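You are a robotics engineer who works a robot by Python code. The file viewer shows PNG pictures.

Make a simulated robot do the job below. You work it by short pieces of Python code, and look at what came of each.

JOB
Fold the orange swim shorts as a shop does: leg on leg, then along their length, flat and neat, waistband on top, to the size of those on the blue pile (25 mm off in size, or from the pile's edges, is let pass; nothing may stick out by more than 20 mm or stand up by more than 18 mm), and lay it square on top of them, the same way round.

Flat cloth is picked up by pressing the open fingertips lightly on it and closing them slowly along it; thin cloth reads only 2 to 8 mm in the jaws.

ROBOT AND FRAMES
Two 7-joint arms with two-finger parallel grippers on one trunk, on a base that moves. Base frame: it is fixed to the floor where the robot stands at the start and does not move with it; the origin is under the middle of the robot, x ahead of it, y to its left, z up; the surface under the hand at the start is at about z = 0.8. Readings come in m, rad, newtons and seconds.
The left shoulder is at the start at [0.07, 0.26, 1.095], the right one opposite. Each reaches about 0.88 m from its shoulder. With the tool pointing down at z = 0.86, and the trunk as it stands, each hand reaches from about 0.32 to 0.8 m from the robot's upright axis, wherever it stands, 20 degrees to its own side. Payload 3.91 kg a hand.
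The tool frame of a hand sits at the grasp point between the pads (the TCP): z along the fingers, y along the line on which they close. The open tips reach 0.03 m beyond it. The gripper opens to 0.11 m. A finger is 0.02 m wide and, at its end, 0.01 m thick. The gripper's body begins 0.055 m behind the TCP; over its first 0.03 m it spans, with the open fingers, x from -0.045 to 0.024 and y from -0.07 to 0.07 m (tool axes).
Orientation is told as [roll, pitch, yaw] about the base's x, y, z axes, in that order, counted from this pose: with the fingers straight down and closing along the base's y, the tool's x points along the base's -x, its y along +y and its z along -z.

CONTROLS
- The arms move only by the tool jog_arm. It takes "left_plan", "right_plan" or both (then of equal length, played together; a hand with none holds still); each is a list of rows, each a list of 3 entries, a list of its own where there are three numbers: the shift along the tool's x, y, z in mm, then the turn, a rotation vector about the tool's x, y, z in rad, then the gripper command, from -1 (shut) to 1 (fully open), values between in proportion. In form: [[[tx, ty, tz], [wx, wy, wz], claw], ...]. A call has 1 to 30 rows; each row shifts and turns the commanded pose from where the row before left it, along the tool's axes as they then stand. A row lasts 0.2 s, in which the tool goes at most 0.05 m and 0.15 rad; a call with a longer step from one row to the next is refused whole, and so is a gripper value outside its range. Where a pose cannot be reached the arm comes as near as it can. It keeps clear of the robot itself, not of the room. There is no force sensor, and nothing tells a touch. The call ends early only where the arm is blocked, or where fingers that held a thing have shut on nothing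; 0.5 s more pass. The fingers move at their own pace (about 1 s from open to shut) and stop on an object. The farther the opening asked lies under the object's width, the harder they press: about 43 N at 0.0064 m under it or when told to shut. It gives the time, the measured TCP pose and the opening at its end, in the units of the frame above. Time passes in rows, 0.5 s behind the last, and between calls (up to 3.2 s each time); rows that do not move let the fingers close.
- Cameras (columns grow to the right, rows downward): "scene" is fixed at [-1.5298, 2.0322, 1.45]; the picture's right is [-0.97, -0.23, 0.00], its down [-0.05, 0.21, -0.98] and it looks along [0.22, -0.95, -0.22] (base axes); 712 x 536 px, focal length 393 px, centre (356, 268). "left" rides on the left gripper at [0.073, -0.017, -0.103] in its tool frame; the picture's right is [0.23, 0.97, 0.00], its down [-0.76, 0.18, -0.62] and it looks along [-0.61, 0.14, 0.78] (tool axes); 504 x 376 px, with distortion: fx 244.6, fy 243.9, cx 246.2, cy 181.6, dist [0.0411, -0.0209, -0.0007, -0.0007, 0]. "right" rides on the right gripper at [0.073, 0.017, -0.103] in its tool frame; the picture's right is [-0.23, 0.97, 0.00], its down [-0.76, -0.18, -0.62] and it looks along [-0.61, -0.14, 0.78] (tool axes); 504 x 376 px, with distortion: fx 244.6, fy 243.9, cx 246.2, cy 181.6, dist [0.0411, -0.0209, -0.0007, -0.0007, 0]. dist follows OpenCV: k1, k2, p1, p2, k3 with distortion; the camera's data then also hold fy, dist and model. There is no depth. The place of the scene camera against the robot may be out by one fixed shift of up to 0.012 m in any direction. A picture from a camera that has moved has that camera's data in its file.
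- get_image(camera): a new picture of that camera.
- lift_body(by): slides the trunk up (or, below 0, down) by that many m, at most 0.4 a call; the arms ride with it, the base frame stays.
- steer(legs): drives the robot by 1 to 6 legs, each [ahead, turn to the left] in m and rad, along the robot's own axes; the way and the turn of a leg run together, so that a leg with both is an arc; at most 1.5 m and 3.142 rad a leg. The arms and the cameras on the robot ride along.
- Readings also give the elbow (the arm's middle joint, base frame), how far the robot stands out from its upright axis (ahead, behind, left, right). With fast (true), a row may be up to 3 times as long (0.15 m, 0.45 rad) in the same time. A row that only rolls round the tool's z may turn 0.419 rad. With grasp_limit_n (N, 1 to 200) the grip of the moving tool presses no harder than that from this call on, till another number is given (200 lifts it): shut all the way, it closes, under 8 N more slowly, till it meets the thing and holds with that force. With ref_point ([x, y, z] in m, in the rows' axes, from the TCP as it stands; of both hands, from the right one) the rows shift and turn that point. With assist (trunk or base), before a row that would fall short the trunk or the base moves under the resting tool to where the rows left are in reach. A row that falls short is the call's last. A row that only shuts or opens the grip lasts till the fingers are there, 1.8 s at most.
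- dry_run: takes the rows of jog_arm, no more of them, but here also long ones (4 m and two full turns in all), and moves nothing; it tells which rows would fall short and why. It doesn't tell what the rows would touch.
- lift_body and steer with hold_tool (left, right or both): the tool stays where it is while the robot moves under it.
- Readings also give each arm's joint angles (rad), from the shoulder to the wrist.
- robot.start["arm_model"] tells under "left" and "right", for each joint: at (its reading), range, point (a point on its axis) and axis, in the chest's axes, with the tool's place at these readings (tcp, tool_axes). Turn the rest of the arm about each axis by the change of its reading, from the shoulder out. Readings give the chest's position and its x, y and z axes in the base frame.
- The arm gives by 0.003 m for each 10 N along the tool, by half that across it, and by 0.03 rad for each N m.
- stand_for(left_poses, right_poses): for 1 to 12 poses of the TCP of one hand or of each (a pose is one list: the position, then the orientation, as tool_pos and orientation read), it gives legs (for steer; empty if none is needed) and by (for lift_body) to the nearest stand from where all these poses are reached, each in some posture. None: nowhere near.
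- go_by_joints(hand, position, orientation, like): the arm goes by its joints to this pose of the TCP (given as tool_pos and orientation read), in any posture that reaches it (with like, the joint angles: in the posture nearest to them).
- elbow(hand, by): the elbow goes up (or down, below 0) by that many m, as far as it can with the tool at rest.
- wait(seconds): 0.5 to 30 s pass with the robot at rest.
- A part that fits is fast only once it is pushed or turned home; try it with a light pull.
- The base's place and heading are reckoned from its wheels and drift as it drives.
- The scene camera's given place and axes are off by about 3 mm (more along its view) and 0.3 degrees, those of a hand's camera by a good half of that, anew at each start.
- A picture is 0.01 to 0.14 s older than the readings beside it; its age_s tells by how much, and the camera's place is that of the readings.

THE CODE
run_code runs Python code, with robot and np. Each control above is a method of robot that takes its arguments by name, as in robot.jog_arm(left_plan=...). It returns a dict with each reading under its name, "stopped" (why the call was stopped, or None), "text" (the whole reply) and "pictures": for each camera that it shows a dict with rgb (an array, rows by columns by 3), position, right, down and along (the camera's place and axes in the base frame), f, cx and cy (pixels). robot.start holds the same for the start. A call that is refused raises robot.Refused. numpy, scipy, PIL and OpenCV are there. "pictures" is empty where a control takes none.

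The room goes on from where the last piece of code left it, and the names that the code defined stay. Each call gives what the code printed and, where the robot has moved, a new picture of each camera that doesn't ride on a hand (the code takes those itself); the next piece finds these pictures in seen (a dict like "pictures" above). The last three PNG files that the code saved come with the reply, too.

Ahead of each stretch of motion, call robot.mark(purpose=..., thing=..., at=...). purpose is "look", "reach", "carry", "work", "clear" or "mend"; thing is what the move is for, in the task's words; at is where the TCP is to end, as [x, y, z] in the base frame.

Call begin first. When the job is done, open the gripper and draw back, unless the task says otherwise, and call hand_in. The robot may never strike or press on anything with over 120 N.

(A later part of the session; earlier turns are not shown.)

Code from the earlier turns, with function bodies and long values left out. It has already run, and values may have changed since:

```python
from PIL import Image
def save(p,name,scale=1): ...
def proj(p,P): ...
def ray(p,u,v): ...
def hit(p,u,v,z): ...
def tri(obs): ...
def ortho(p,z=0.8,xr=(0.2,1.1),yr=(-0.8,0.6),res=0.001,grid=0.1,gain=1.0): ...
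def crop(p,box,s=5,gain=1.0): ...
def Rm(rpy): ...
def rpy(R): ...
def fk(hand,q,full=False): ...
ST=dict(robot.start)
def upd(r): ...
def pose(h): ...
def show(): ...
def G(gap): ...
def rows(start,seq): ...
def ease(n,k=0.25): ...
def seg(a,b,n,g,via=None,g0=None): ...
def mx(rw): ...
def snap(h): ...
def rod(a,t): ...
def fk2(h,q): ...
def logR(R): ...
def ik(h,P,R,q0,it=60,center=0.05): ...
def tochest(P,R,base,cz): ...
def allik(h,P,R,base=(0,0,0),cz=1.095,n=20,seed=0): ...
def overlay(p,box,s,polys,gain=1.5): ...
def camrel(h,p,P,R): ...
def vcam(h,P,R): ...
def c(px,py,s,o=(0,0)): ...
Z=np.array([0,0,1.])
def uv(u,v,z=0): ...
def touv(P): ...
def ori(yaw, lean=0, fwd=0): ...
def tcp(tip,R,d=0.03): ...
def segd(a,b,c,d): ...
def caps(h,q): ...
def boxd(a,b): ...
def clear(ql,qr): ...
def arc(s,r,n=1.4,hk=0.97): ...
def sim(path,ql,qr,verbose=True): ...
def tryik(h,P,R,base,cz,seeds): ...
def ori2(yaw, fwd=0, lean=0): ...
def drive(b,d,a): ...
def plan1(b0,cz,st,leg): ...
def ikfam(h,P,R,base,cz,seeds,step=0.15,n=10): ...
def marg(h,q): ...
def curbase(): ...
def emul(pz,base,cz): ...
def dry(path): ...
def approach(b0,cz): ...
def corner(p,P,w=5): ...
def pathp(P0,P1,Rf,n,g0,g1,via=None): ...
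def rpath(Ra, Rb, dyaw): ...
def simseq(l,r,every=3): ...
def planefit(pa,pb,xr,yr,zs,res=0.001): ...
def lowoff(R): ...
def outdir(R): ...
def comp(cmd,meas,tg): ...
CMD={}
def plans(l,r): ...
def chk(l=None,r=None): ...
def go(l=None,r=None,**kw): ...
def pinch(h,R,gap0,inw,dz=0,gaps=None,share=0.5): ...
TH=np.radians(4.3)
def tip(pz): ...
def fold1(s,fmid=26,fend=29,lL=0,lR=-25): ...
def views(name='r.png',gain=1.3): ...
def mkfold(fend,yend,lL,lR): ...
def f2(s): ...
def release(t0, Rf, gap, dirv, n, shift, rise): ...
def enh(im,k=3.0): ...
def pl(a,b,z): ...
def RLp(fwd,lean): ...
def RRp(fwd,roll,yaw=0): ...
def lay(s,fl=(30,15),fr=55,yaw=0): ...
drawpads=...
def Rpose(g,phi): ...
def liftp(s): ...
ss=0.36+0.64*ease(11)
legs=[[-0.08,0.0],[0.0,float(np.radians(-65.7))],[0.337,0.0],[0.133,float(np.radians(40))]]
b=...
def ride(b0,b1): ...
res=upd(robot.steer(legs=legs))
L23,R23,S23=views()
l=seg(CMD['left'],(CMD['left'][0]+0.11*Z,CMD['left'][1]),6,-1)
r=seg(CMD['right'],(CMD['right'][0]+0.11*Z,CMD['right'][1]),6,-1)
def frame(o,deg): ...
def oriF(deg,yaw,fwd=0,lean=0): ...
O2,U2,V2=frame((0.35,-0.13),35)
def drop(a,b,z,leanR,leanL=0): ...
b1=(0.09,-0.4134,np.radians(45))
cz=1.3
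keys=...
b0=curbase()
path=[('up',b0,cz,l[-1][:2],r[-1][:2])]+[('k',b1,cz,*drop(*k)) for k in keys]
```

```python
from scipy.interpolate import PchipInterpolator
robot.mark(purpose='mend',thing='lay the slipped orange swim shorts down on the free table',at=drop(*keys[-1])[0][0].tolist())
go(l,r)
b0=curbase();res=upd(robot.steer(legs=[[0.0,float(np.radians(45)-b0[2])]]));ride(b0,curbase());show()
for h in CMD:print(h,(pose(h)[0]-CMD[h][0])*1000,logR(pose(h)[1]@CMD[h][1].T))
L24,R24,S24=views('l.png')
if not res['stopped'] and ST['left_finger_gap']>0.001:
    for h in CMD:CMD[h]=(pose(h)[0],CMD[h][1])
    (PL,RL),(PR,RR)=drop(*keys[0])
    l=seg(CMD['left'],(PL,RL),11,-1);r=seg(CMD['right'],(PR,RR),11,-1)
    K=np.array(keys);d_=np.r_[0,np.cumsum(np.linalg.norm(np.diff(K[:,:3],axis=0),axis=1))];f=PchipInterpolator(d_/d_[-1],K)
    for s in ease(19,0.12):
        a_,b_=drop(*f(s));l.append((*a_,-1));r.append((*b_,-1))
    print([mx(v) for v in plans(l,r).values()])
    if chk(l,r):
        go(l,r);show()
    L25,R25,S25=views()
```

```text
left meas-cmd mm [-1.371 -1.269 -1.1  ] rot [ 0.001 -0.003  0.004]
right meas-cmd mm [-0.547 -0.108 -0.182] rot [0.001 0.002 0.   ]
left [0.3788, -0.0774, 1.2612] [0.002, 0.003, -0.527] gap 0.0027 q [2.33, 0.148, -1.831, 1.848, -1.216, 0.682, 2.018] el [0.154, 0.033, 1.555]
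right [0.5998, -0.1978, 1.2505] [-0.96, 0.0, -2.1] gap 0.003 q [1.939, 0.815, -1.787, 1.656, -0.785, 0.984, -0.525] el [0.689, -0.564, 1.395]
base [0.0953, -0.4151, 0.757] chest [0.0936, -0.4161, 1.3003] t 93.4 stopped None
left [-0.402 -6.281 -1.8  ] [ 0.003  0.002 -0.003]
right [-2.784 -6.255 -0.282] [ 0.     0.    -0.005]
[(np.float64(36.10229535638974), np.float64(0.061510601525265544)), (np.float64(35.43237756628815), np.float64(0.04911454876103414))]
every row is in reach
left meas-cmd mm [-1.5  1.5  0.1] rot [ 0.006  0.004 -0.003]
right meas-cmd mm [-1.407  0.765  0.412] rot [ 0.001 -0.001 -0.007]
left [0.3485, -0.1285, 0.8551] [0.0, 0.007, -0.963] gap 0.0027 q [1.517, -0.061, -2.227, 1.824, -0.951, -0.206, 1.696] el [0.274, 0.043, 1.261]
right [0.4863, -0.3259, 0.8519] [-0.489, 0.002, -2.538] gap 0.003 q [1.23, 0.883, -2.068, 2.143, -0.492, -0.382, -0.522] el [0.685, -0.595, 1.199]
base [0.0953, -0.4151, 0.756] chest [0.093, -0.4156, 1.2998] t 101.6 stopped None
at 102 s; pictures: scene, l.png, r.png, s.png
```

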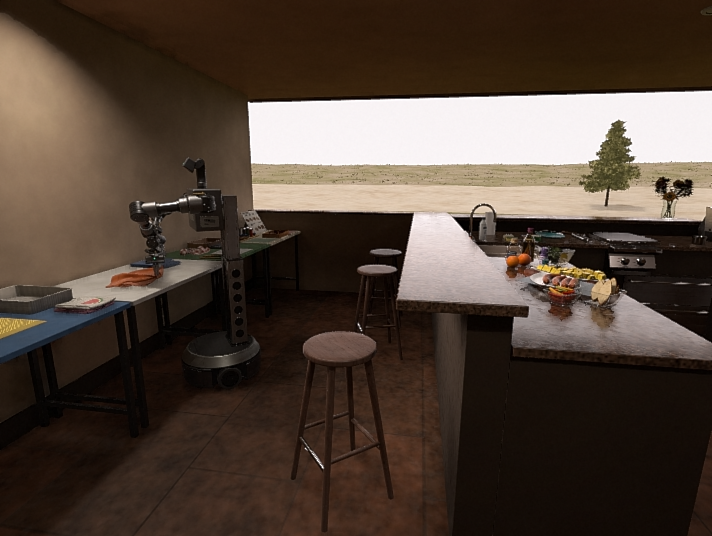

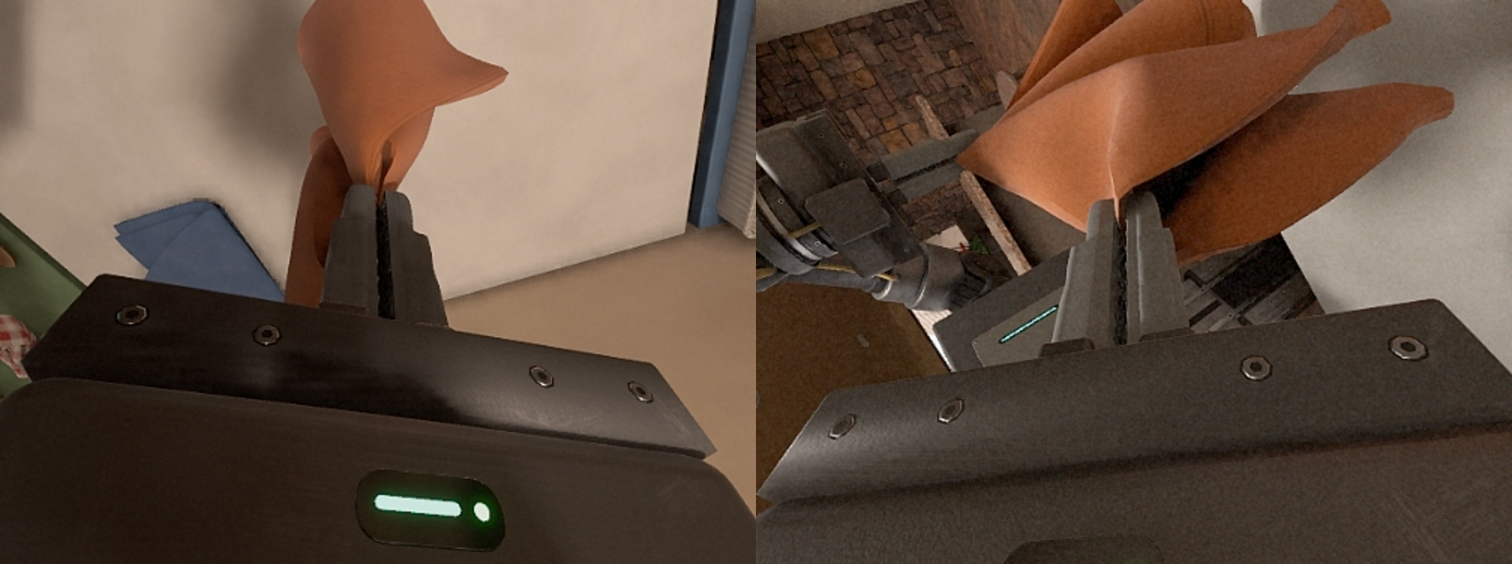

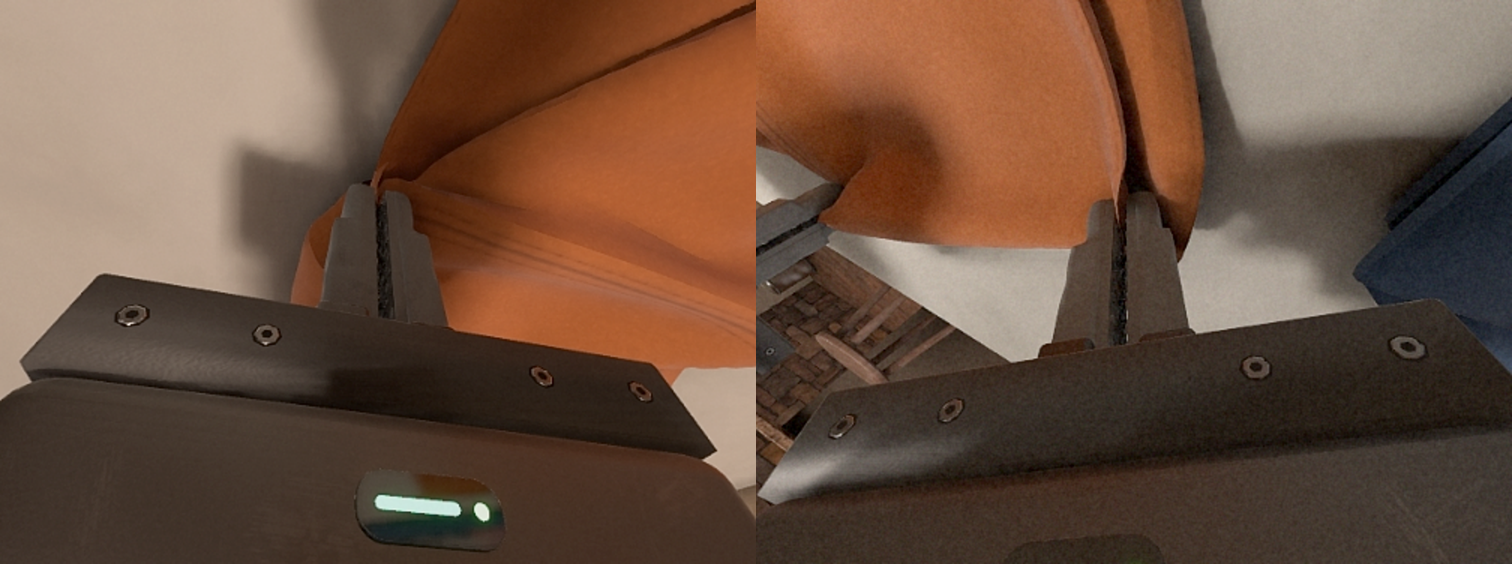

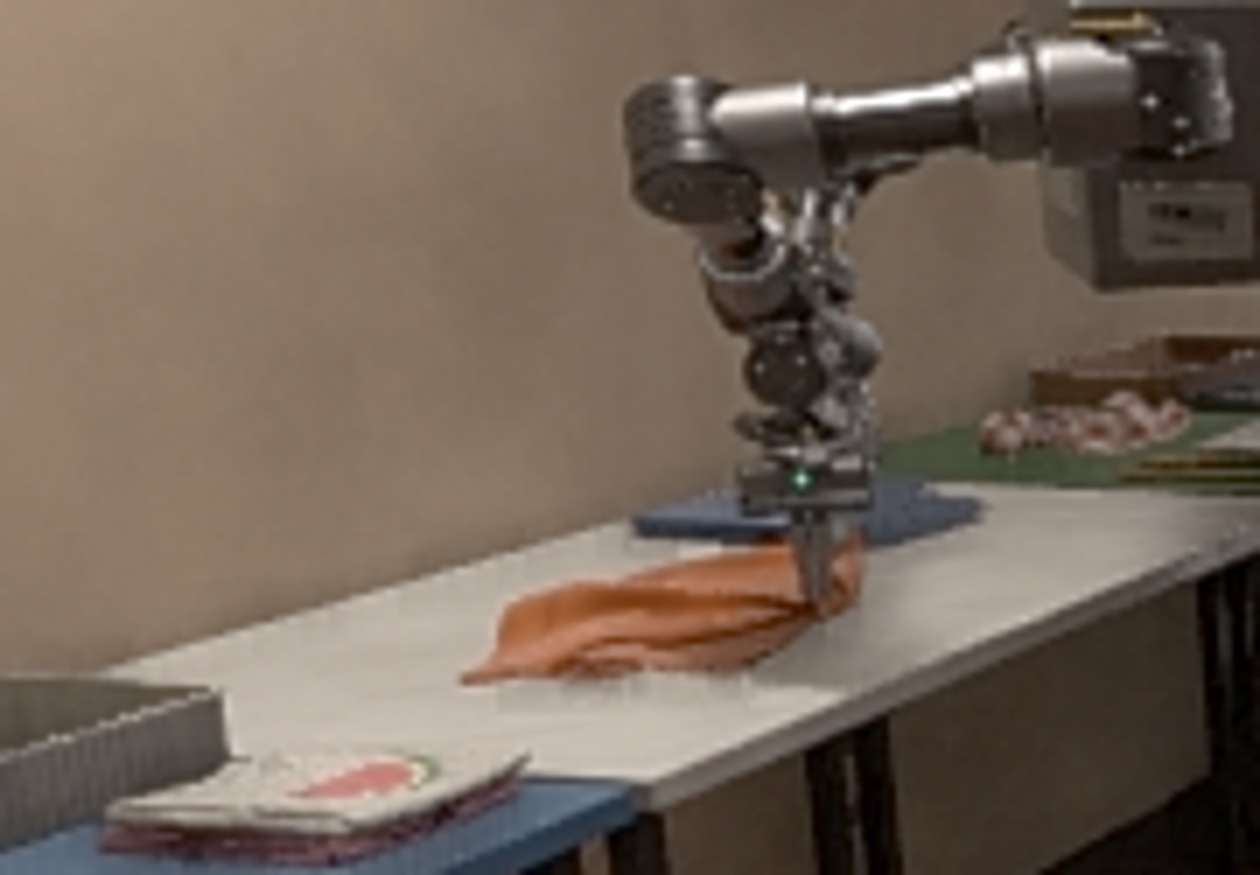

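```python
(PL,RL),(PR,RR)=CMD['left'],CMD['right']
PLv=np.array([0.33,0.07,1.12]);RLv=oriF(35,-90,0,0);PRv=np.array([0.63,-0.07,1.12]);RRv=oriF(35,-180,0,0)
l=[(PL,RL,G(0.02)),(PL+0.002*Z,RL,G(0.035)),(PL+0.006*Z,RL,G(0.045))];r=[(PR,RR,G(0.016)),(PR-0.002*V2,RR,G(0.026)),(PR-0.008*V2+0.004*Z,RR,G(0.032))]
l+=pathp(l[-1][0],PLv,rpath(RL,RLv,0),16,G(0.045),1,via=PL+0.2*Z)
rr=pathp(r[-1][0],PRv,rpath(RR,RRv,0),16,G(0.032),1,via=PR-0.13*V2+0.17*Z)
r+=[(P,R,G(0.032+0.078*max(0,(i-3)/12))) for i,(P,R,g) in enumerate(rr)]
print([mx(v) for v in plans(l,r).values()]);simseq(l,r,4)
if chk(l,r):
    robot.mark(purpose='mend',thing='let go of the orange swim shorts and find their waist corners',at=PRv.tolist())
    go(l,r);show();L26,R26,S26=views()
    A=ortho(L26,0.815,(0.15,0.85),(-0.45,0.3),0.001,0.05,1.3);B=ortho(R26,0.815,(0.15,0.85),(-0.45,0.3),0.001,0.05,1.3)
    W=Image.new('RGB',(2*A.width,A.height));W.paste(A,(0,0));W.paste(B,(A.width,0));W.save('o.png')
```

```text
[(np.float64(27.405982522069884), np.float64(0.0)), (np.float64(46.19917965721903), np.float64(0.03564))]
 0 L 0.000 0.00 [ 1.37  0.02 -2.01  1.8  -1.18 -0.29  1.62] R 0.000 0.00 [ 0.97  0.94 -1.67  2.14 -0.72 -0.4  -0.57] arm 0.161 chest 0.198
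 4 L 0.000 0.00 [ 1.46  0.02 -2.01  1.87 -1.18 -0.23  1.69] R 0.000 0.00 [ 0.94  1.01 -1.54  2.21 -0.88 -0.38 -0.51] arm 0.181 chest 0.191
 8 L 0.000 0.00 [ 1.72  0.07 -1.98  2.04 -1.15 -0.04  1.78] R 0.000 0.00 [ 1.37  0.99 -1.67  2.33 -1.13 -0.21 -0.18] arm 0.215 chest 0.176
12 L 0.000 0.00 [ 1.92  0.23 -1.96  2.07 -1.14  0.15  1.66] R 0.000 0.00 [ 1.78  0.72 -1.88  2.13 -1.18  0.06 -0.03] arm 0.220 chest 0.203
16 L 0.000 0.00 [ 2.03  0.4  -2.01  1.95 -1.18  0.3   1.37] R 0.000 0.00 [ 1.95  0.24 -2.04  1.46 -1.2   0.41 -0.21] arm 0.203 chest 0.252
18 L 0.000 0.00 [ 2.05  0.43 -2.03  1.9  -1.2   0.34  1.28] R 0.000 0.00 [ 1.95  0.07 -2.13  1.16 -1.23  0.56 -0.34] arm 0.200 chest 0.245
every row is in reach
left meas-cmd mm [-0.6  1.1  0.2] rot [ 0.     0.003 -0.003]
right meas-cmd mm [-0.4  0.8  0.3] rot [-0.    -0.003 -0.001]
left [0.3294, 0.0711, 1.1202] [-0.002, 0.002, -0.963] gap 0.1088 q [2.101, 0.415, -2.117, 1.902, -1.121, 0.356, 1.292] el [0.111, 0.132, 1.468]
right [0.6296, -0.0692, 1.1203] [0.002, 0.002, -2.532] gap 0.1099 q [1.937, 0.054, -2.11, 1.127, -1.255, 0.548, -0.368] el [0.58, -0.309, 1.422]
base [0.0953, -0.4151, 0.757] chest [0.0926, -0.4152, 1.3007] t 106.8 stopped None
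at 107 s; pictures: scene, r.png, s.png, o.png
```

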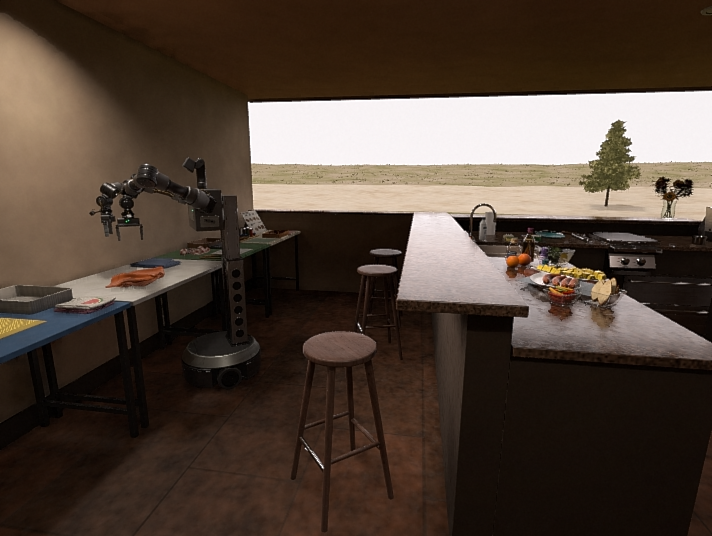

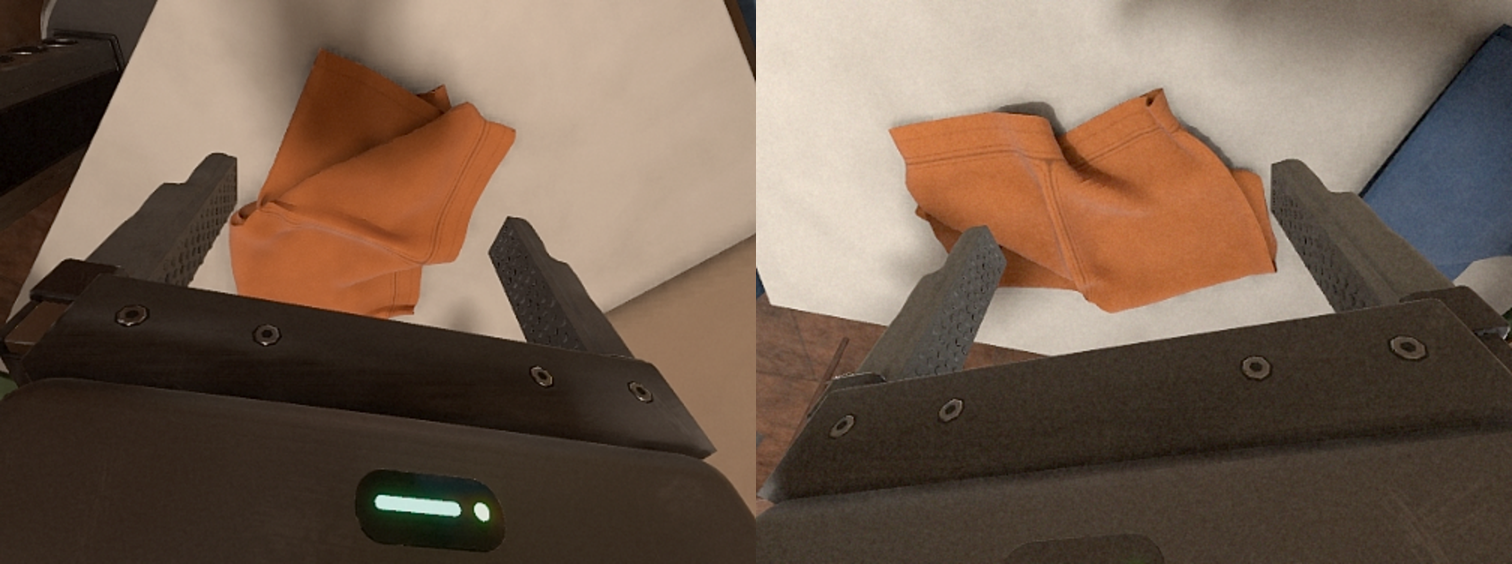

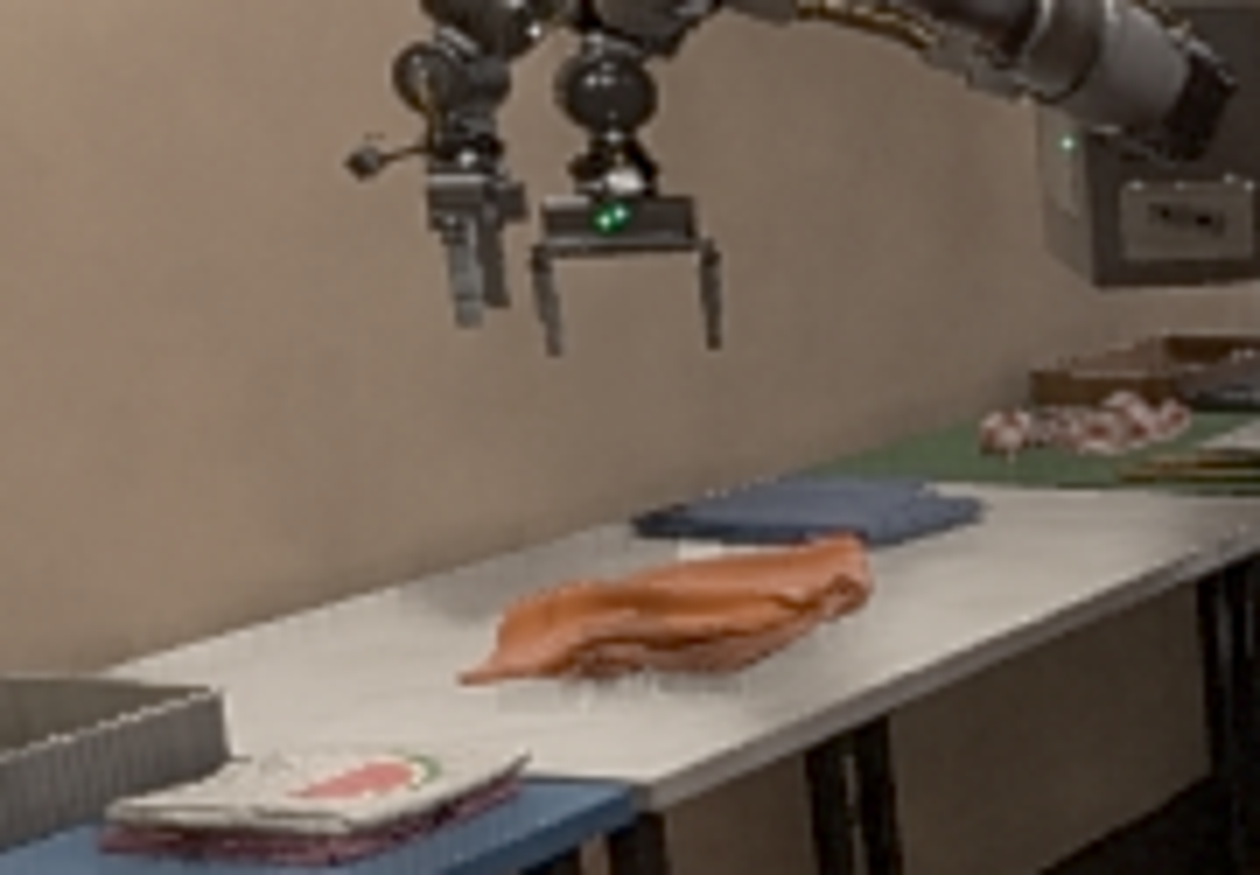

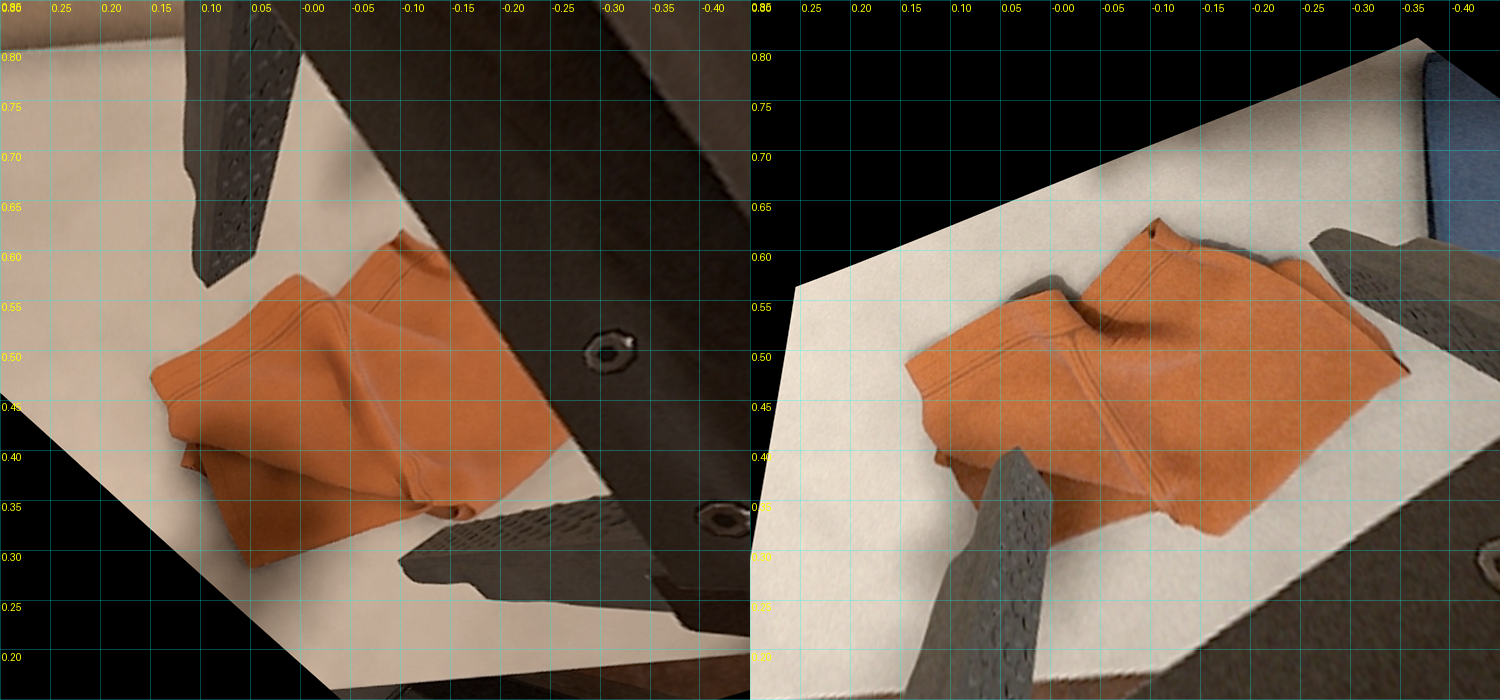

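```python
crop(R26,(70,40,370,225),5,1.3).save('r.png');crop(L26,(135,20,365,225),5,1.4).save('l.png')
def pk(p,x,y,z=0.815):
    u,v=proj(p,np.array([x,y,z]));return (p,float(u),float(v))
for n,a,b in[('B corner',(0.472,0.151),(0.487,0.146)),('T corner',(0.621,-0.102),(0.632,-0.108)),('seam junction',(0.548,-0.030),(0.513,-0.018)),('B hem corner',(0.384,0.119),(0.390,0.117))]:
    print(n,tri([pk(L26,*a),pk(R26,*b)]))
crop(S26,(95,255,185,295),14,1.5).save('s.png')
```

```text
B corner (array([0.479, 0.152, 0.8  ]), [np.float64(0.00037654604133895733), np.float64(0.0003765460413388224)])
T corner (array([ 0.63 , -0.109,  0.804]), [np.float64(0.0008511296529054299), np.float64(0.0008511296529053834)])
seam junction (array([ 0.527, -0.019,  0.846]), [np.float64(0.0005846671640260102), np.float64(0.0005846671640260248)])
B hem corner (array([0.386, 0.119, 0.809]), [np.float64(0.00016668934963395157), np.float64(0.00016668934963393777)])
at 107 s; pictures: r.png, l.png, s.png
```

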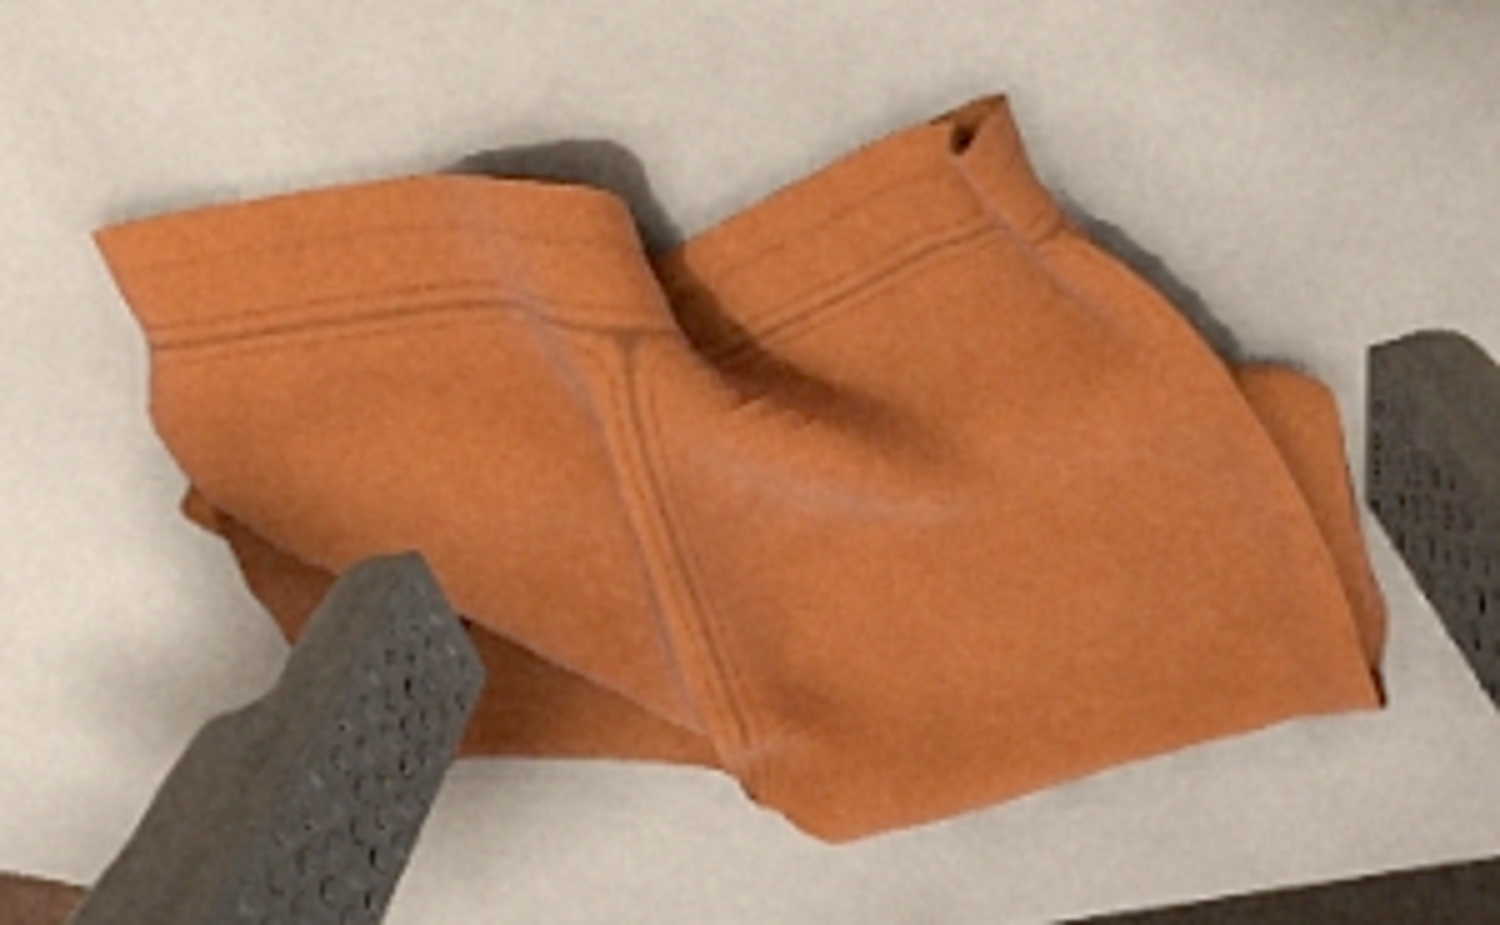

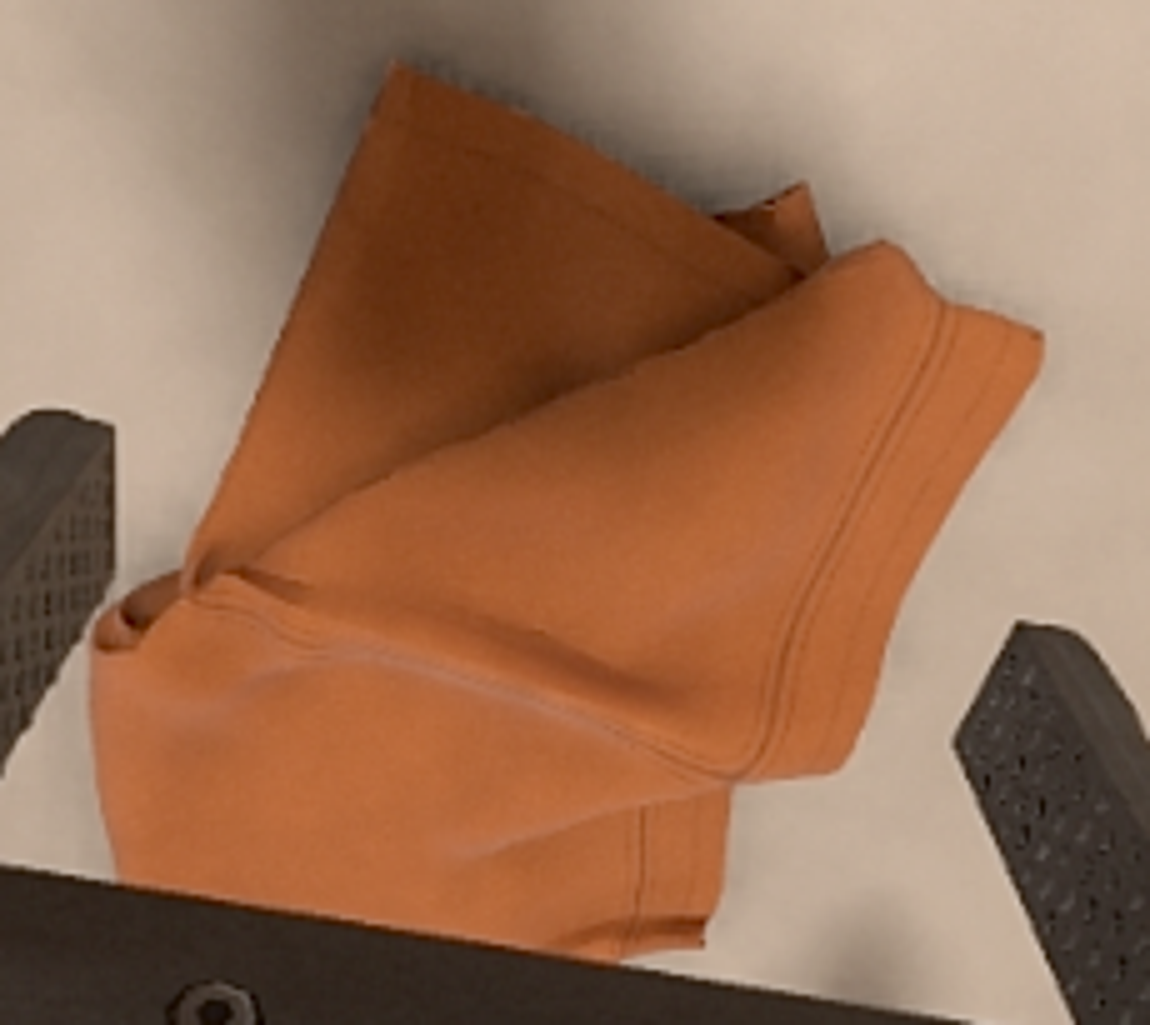

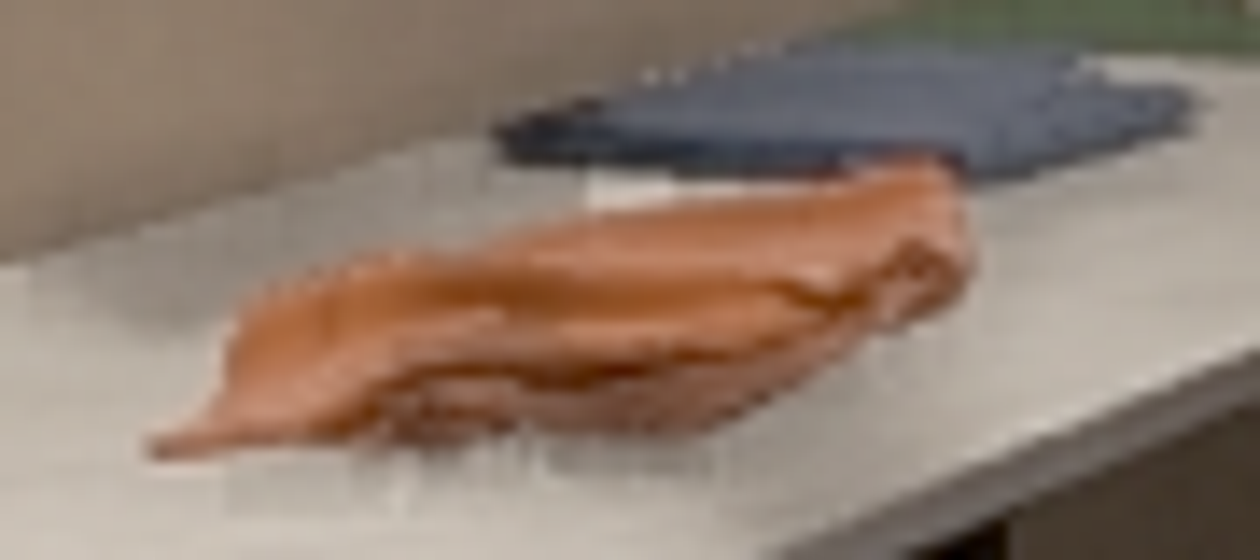

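```python
def dirv(deg): a=np.radians(deg);return np.array([np.cos(a),np.sin(a),0])
def scrape(inner,az,camaz,g,tilt):
    # inner: inner pad's tip; az: direction from the inner to the outer finger; camaz: side on which the camera stands; tilt>0: outer tip lower
    o=dirv(az);x=dirv(camaz);z=-Z;R=np.column_stack([x,np.cross(z,x),z]);R=rod(np.cross(Z,o),np.radians(tilt))@R
    oo=R[:,1]*np.sign(R[:,1]@o);return tcp(np.array(inner)+oo*g/2,R),R
GS=0.052
eB=np.array([0.479,0.152,0])+0.028*dirv(-59);eT=np.array([0.630,-0.109,0])+0.042*dirv(135)
iB=eB-0.042*dirv(31)+Z*0.8;iT=eT-0.042*dirv(45)+Z*0.8
gB=scrape(iB,31,121,GS,1.8);gT=scrape(iT,45,-45,GS,1.8);print(gB[0],gT[0],tip(gB)+gB[1][:,1]*GS/2,tip(gB)-gB[1][:,1]*GS/2)
l=pathp(CMD['left'][0],gB[0]+0.03*Z,rpath(CMD['left'][1],gB[1],0),13,1,G(GS),via=gB[0]+[-0.02,-0.01,0.16])
r=pathp(CMD['right'][0],gT[0]+0.03*Z,rpath(CMD['right'][1],gT[1],np.radians(-80)),13,1,G(GS),via=gT[0]+[0,0,0.16])
print([mx(v) for v in plans(l,r).values()]);simseq(l,r,4)
def padview(items,half=0.075,res=0.0002,z=0.806,name='o.png',gain=1.5):
    ims=[]
    for p,(P,R),g in items:
        t=tip((P,R));xr=(t[0]-half,t[0]+half);yr=(t[1]-half,t[1]+half)
        ims.append(drawpads(ortho(p,z,xr,yr,res,0.05,gain),P,R,g,xr,yr,res))
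    W=Image.new('RGB',(sum(i.width for i in ims),ims[0].height));x=0
    for i in ims:W.paste(i,(x,0));x+=i.width
    W.save(name)
if chk(l,r):
    robot.mark(purpose='mend',thing='waist corners of the orange swim shorts',at=gT[0].tolist())
    go(l,r);show();L27,R27,S27=views();padview([(L27,gB,GS),(R27,gT,GS)])
```

```text
[0.481 0.12  0.829] [ 0.59  -0.09   0.829] [0.502 0.133 0.798] [0.457 0.106 0.8  ]
[(np.float64(31.914500936094868), np.float64(0.006875703600359748)), (np.float64(24.4764638990194), np.float64(0.12539036525985559))]
 0 L 0.000 0.00 [ 2.03  0.42 -2.04  1.86 -1.19  0.33  1.26] R 0.000 0.00 [ 1.94  0.07 -2.12  1.18 -1.23  0.53 -0.28] arm 0.194 chest 0.248
 4 L 0.000 0.00 [ 1.78  0.25 -2.04  1.45 -1.19  0.26  1.03] R 0.000 0.00 [ 1.76  0.11 -2.04  1.27 -1.21  0.32  0.26] arm 0.148 chest 0.265
 8 L 0.000 0.00 [ 1.53  0.07 -2.01  0.93 -1.21  0.24  0.71] R 0.000 0.00 [ 1.55  0.1  -1.98  1.19 -1.2   0.15  0.7 ] arm 0.124 chest 0.264
12 L 0.000 0.00 [ 1.37 -0.15 -2.31  0.46 -1.05  0.53  0.59] R 0.000 0.00 [ 1.37  0.07 -1.9   1.   -1.19  0.04  0.94] arm 0.105 chest 0.232
every row is in reach
left meas-cmd mm [-0.703  1.163  0.531] rot [ 0.002  0.001 -0.001]
right meas-cmd mm [0.255 0.658 0.731] rot [ 0.    -0.    -0.005]
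left [0.4798, 0.1214, 0.8597] [-0.031, 0.002, -1.031] gap 0.0537 q [1.401, -0.122, -2.363, 0.538, -0.988, 0.548, 0.675] el [0.279, 0.021, 1.216]
right [0.5899, -0.0893, 0.8599] [0.031, 0.0, 2.351] gap 0.051 q [1.384, 0.054, -1.937, 0.983, -1.173, 0.072, 0.941] el [0.587, -0.3, 1.22]
base [0.0953, -0.4151, 0.756] chest [0.093, -0.4156, 1.3009] t 110.6 stopped None
at 111 s; pictures: scene, r.png, s.png, o.png
```

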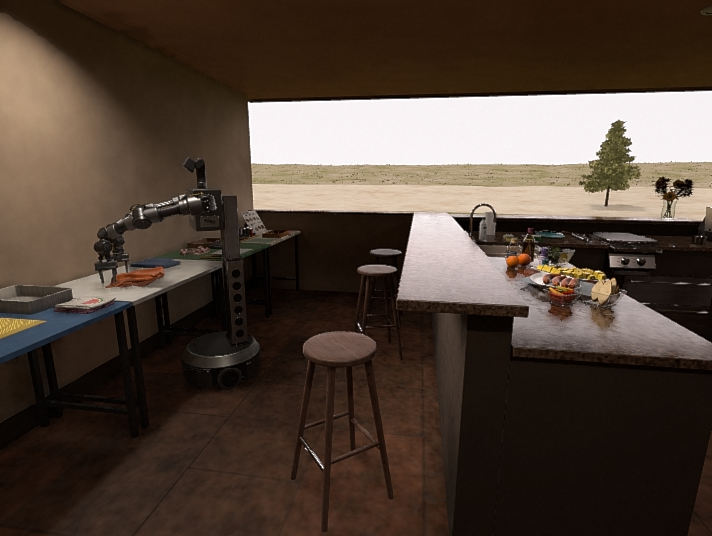

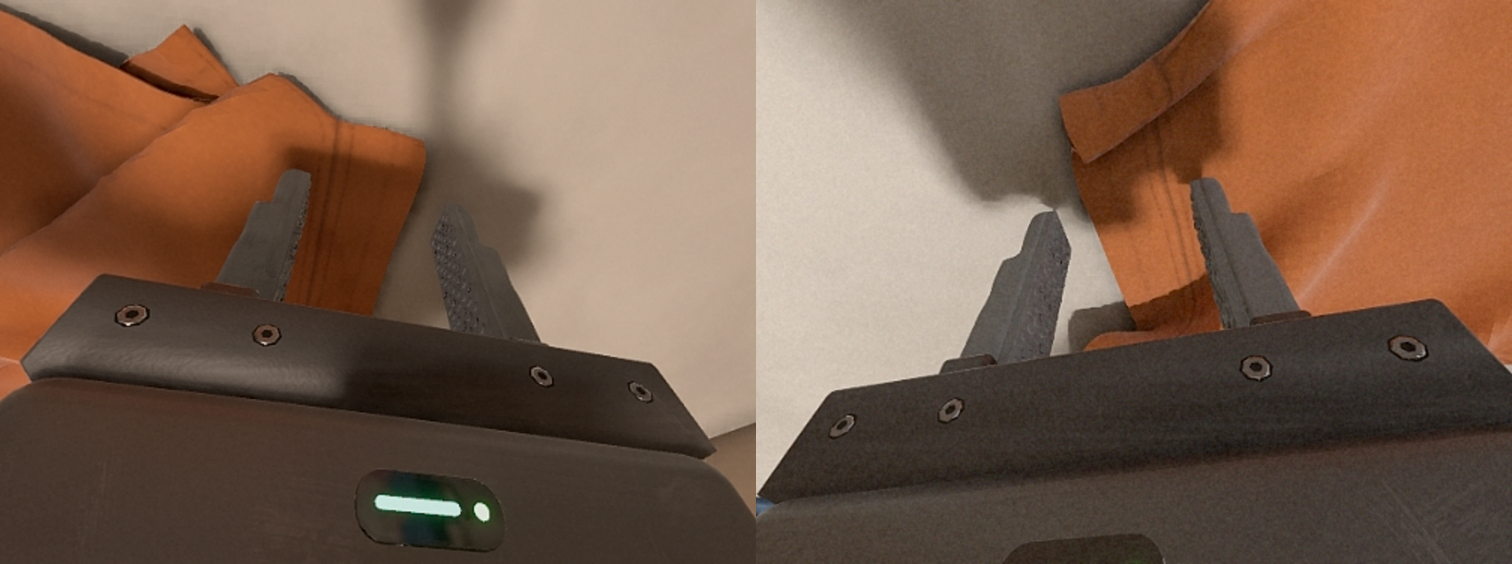

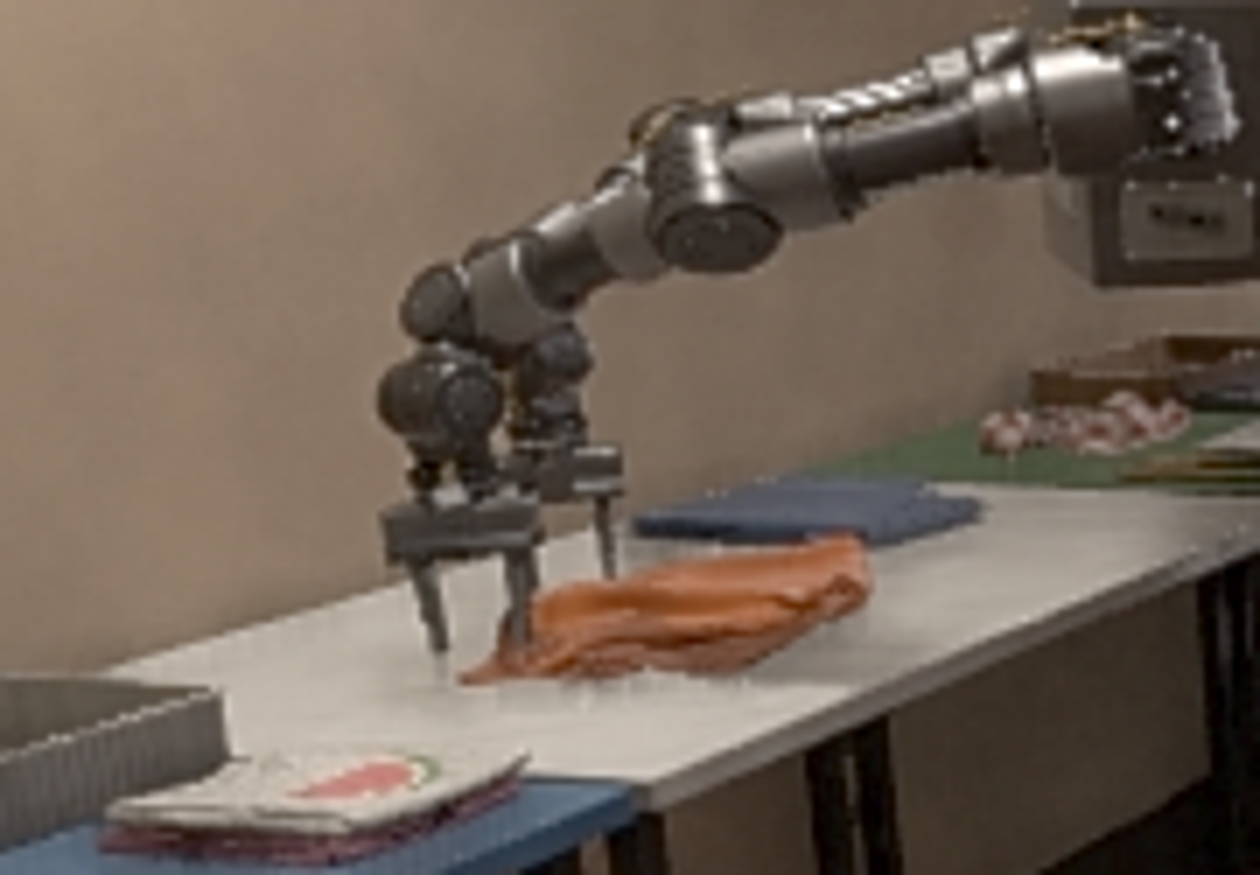

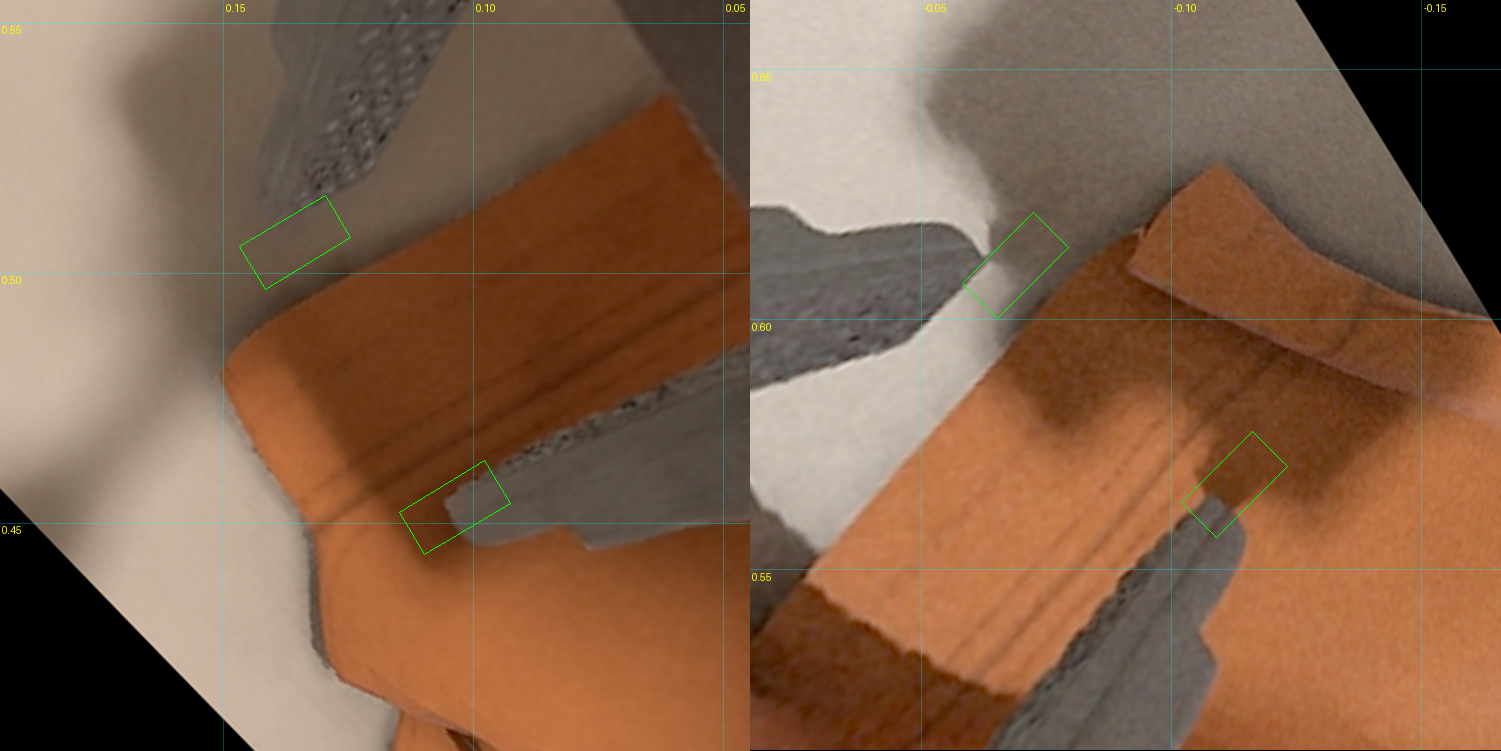

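```python
iB2=iB+0.001*dirv(31)-Z*0.0003;iT2=iT+0.002*dirv(45)-Z*0.0003
gB=scrape(iB2,31,121,GS,1.8);gT=scrape(iT2,45,-45,GS,1.8)
l=seg(CMD['left'],gB,4,G(GS));r=seg(CMD['right'],gT,4,G(GS))
if chk(l,r):
    robot.mark(purpose='mend',thing='waist corners of the orange swim shorts',at=gT[0].tolist())
    go(l,r);La,Ra=snap('left'),snap('right');print(tip(pose('left')),tip(pose('right')))
    dl=(pose('left')[0]-CMD['left'][0])[2];dr=(pose('right')[0]-CMD['right'][0])[2]
    if 0.0008<dl<0.0045 and 0.0008<dr<0.0045:
        gs=list(np.linspace(GS,0.014,8)[1:])+[0,0,0]
        l=[(*scrape(iB2,31,121,max(g,0.004),1.8),G(g)) for g in gs];r=[(*scrape(iT2,45,-45,max(g,0.004),1.8),G(g)) for g in gs]
        go(l,r)
    show();L28,R28=snap('left'),snap('right')
    W=Image.new('RGB',(1600,800))
    for i,p in enumerate((La,Ra)):W.paste(crop(p,(150,30,350,230),4,1.5),(800*i,0))
    W.save('s.png')
    for i,p in enumerate((L28,R28)):W.paste(crop(p,(150,30,350,230),4,1.5),(800*i,0))
    W.save('o.png')
```

```text
every row is in reach
left meas-cmd mm [-1.16   0.948  3.531] rot [ 0.001  0.002 -0.001]
right meas-cmd mm [-0.259 -0.156  3.131] rot [-0.001 -0.002 -0.005]
[0.479 0.121 0.802] [ 0.59  -0.089  0.802]
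left meas-cmd mm [0.702 1.502 3.578] rot [ 0.007 -0.002  0.002]
right meas-cmd mm [0.003 1.406 3.378] rot [ 0.002 -0.002 -0.003]
left [0.4615, 0.1099, 0.8332] [-0.026, 0.005, -1.028] gap 0.0041 q [1.372, -0.052, -2.251, 0.665, -0.993, 0.377, 0.688] el [0.264, 0.039, 1.207]
right [0.5741, -0.1041, 0.833] [0.028, 0.0, 2.353] gap 0.0043 q [1.332, 0.079, -1.929, 1.042, -1.145, 0.0, 0.97] el [0.59, -0.309, 1.2]
base [0.0953, -0.4151, 0.756] chest [0.0923, -0.4165, 1.3009] t 114.0 stopped None
at 115 s; pictures: scene, s.png, o.png
```

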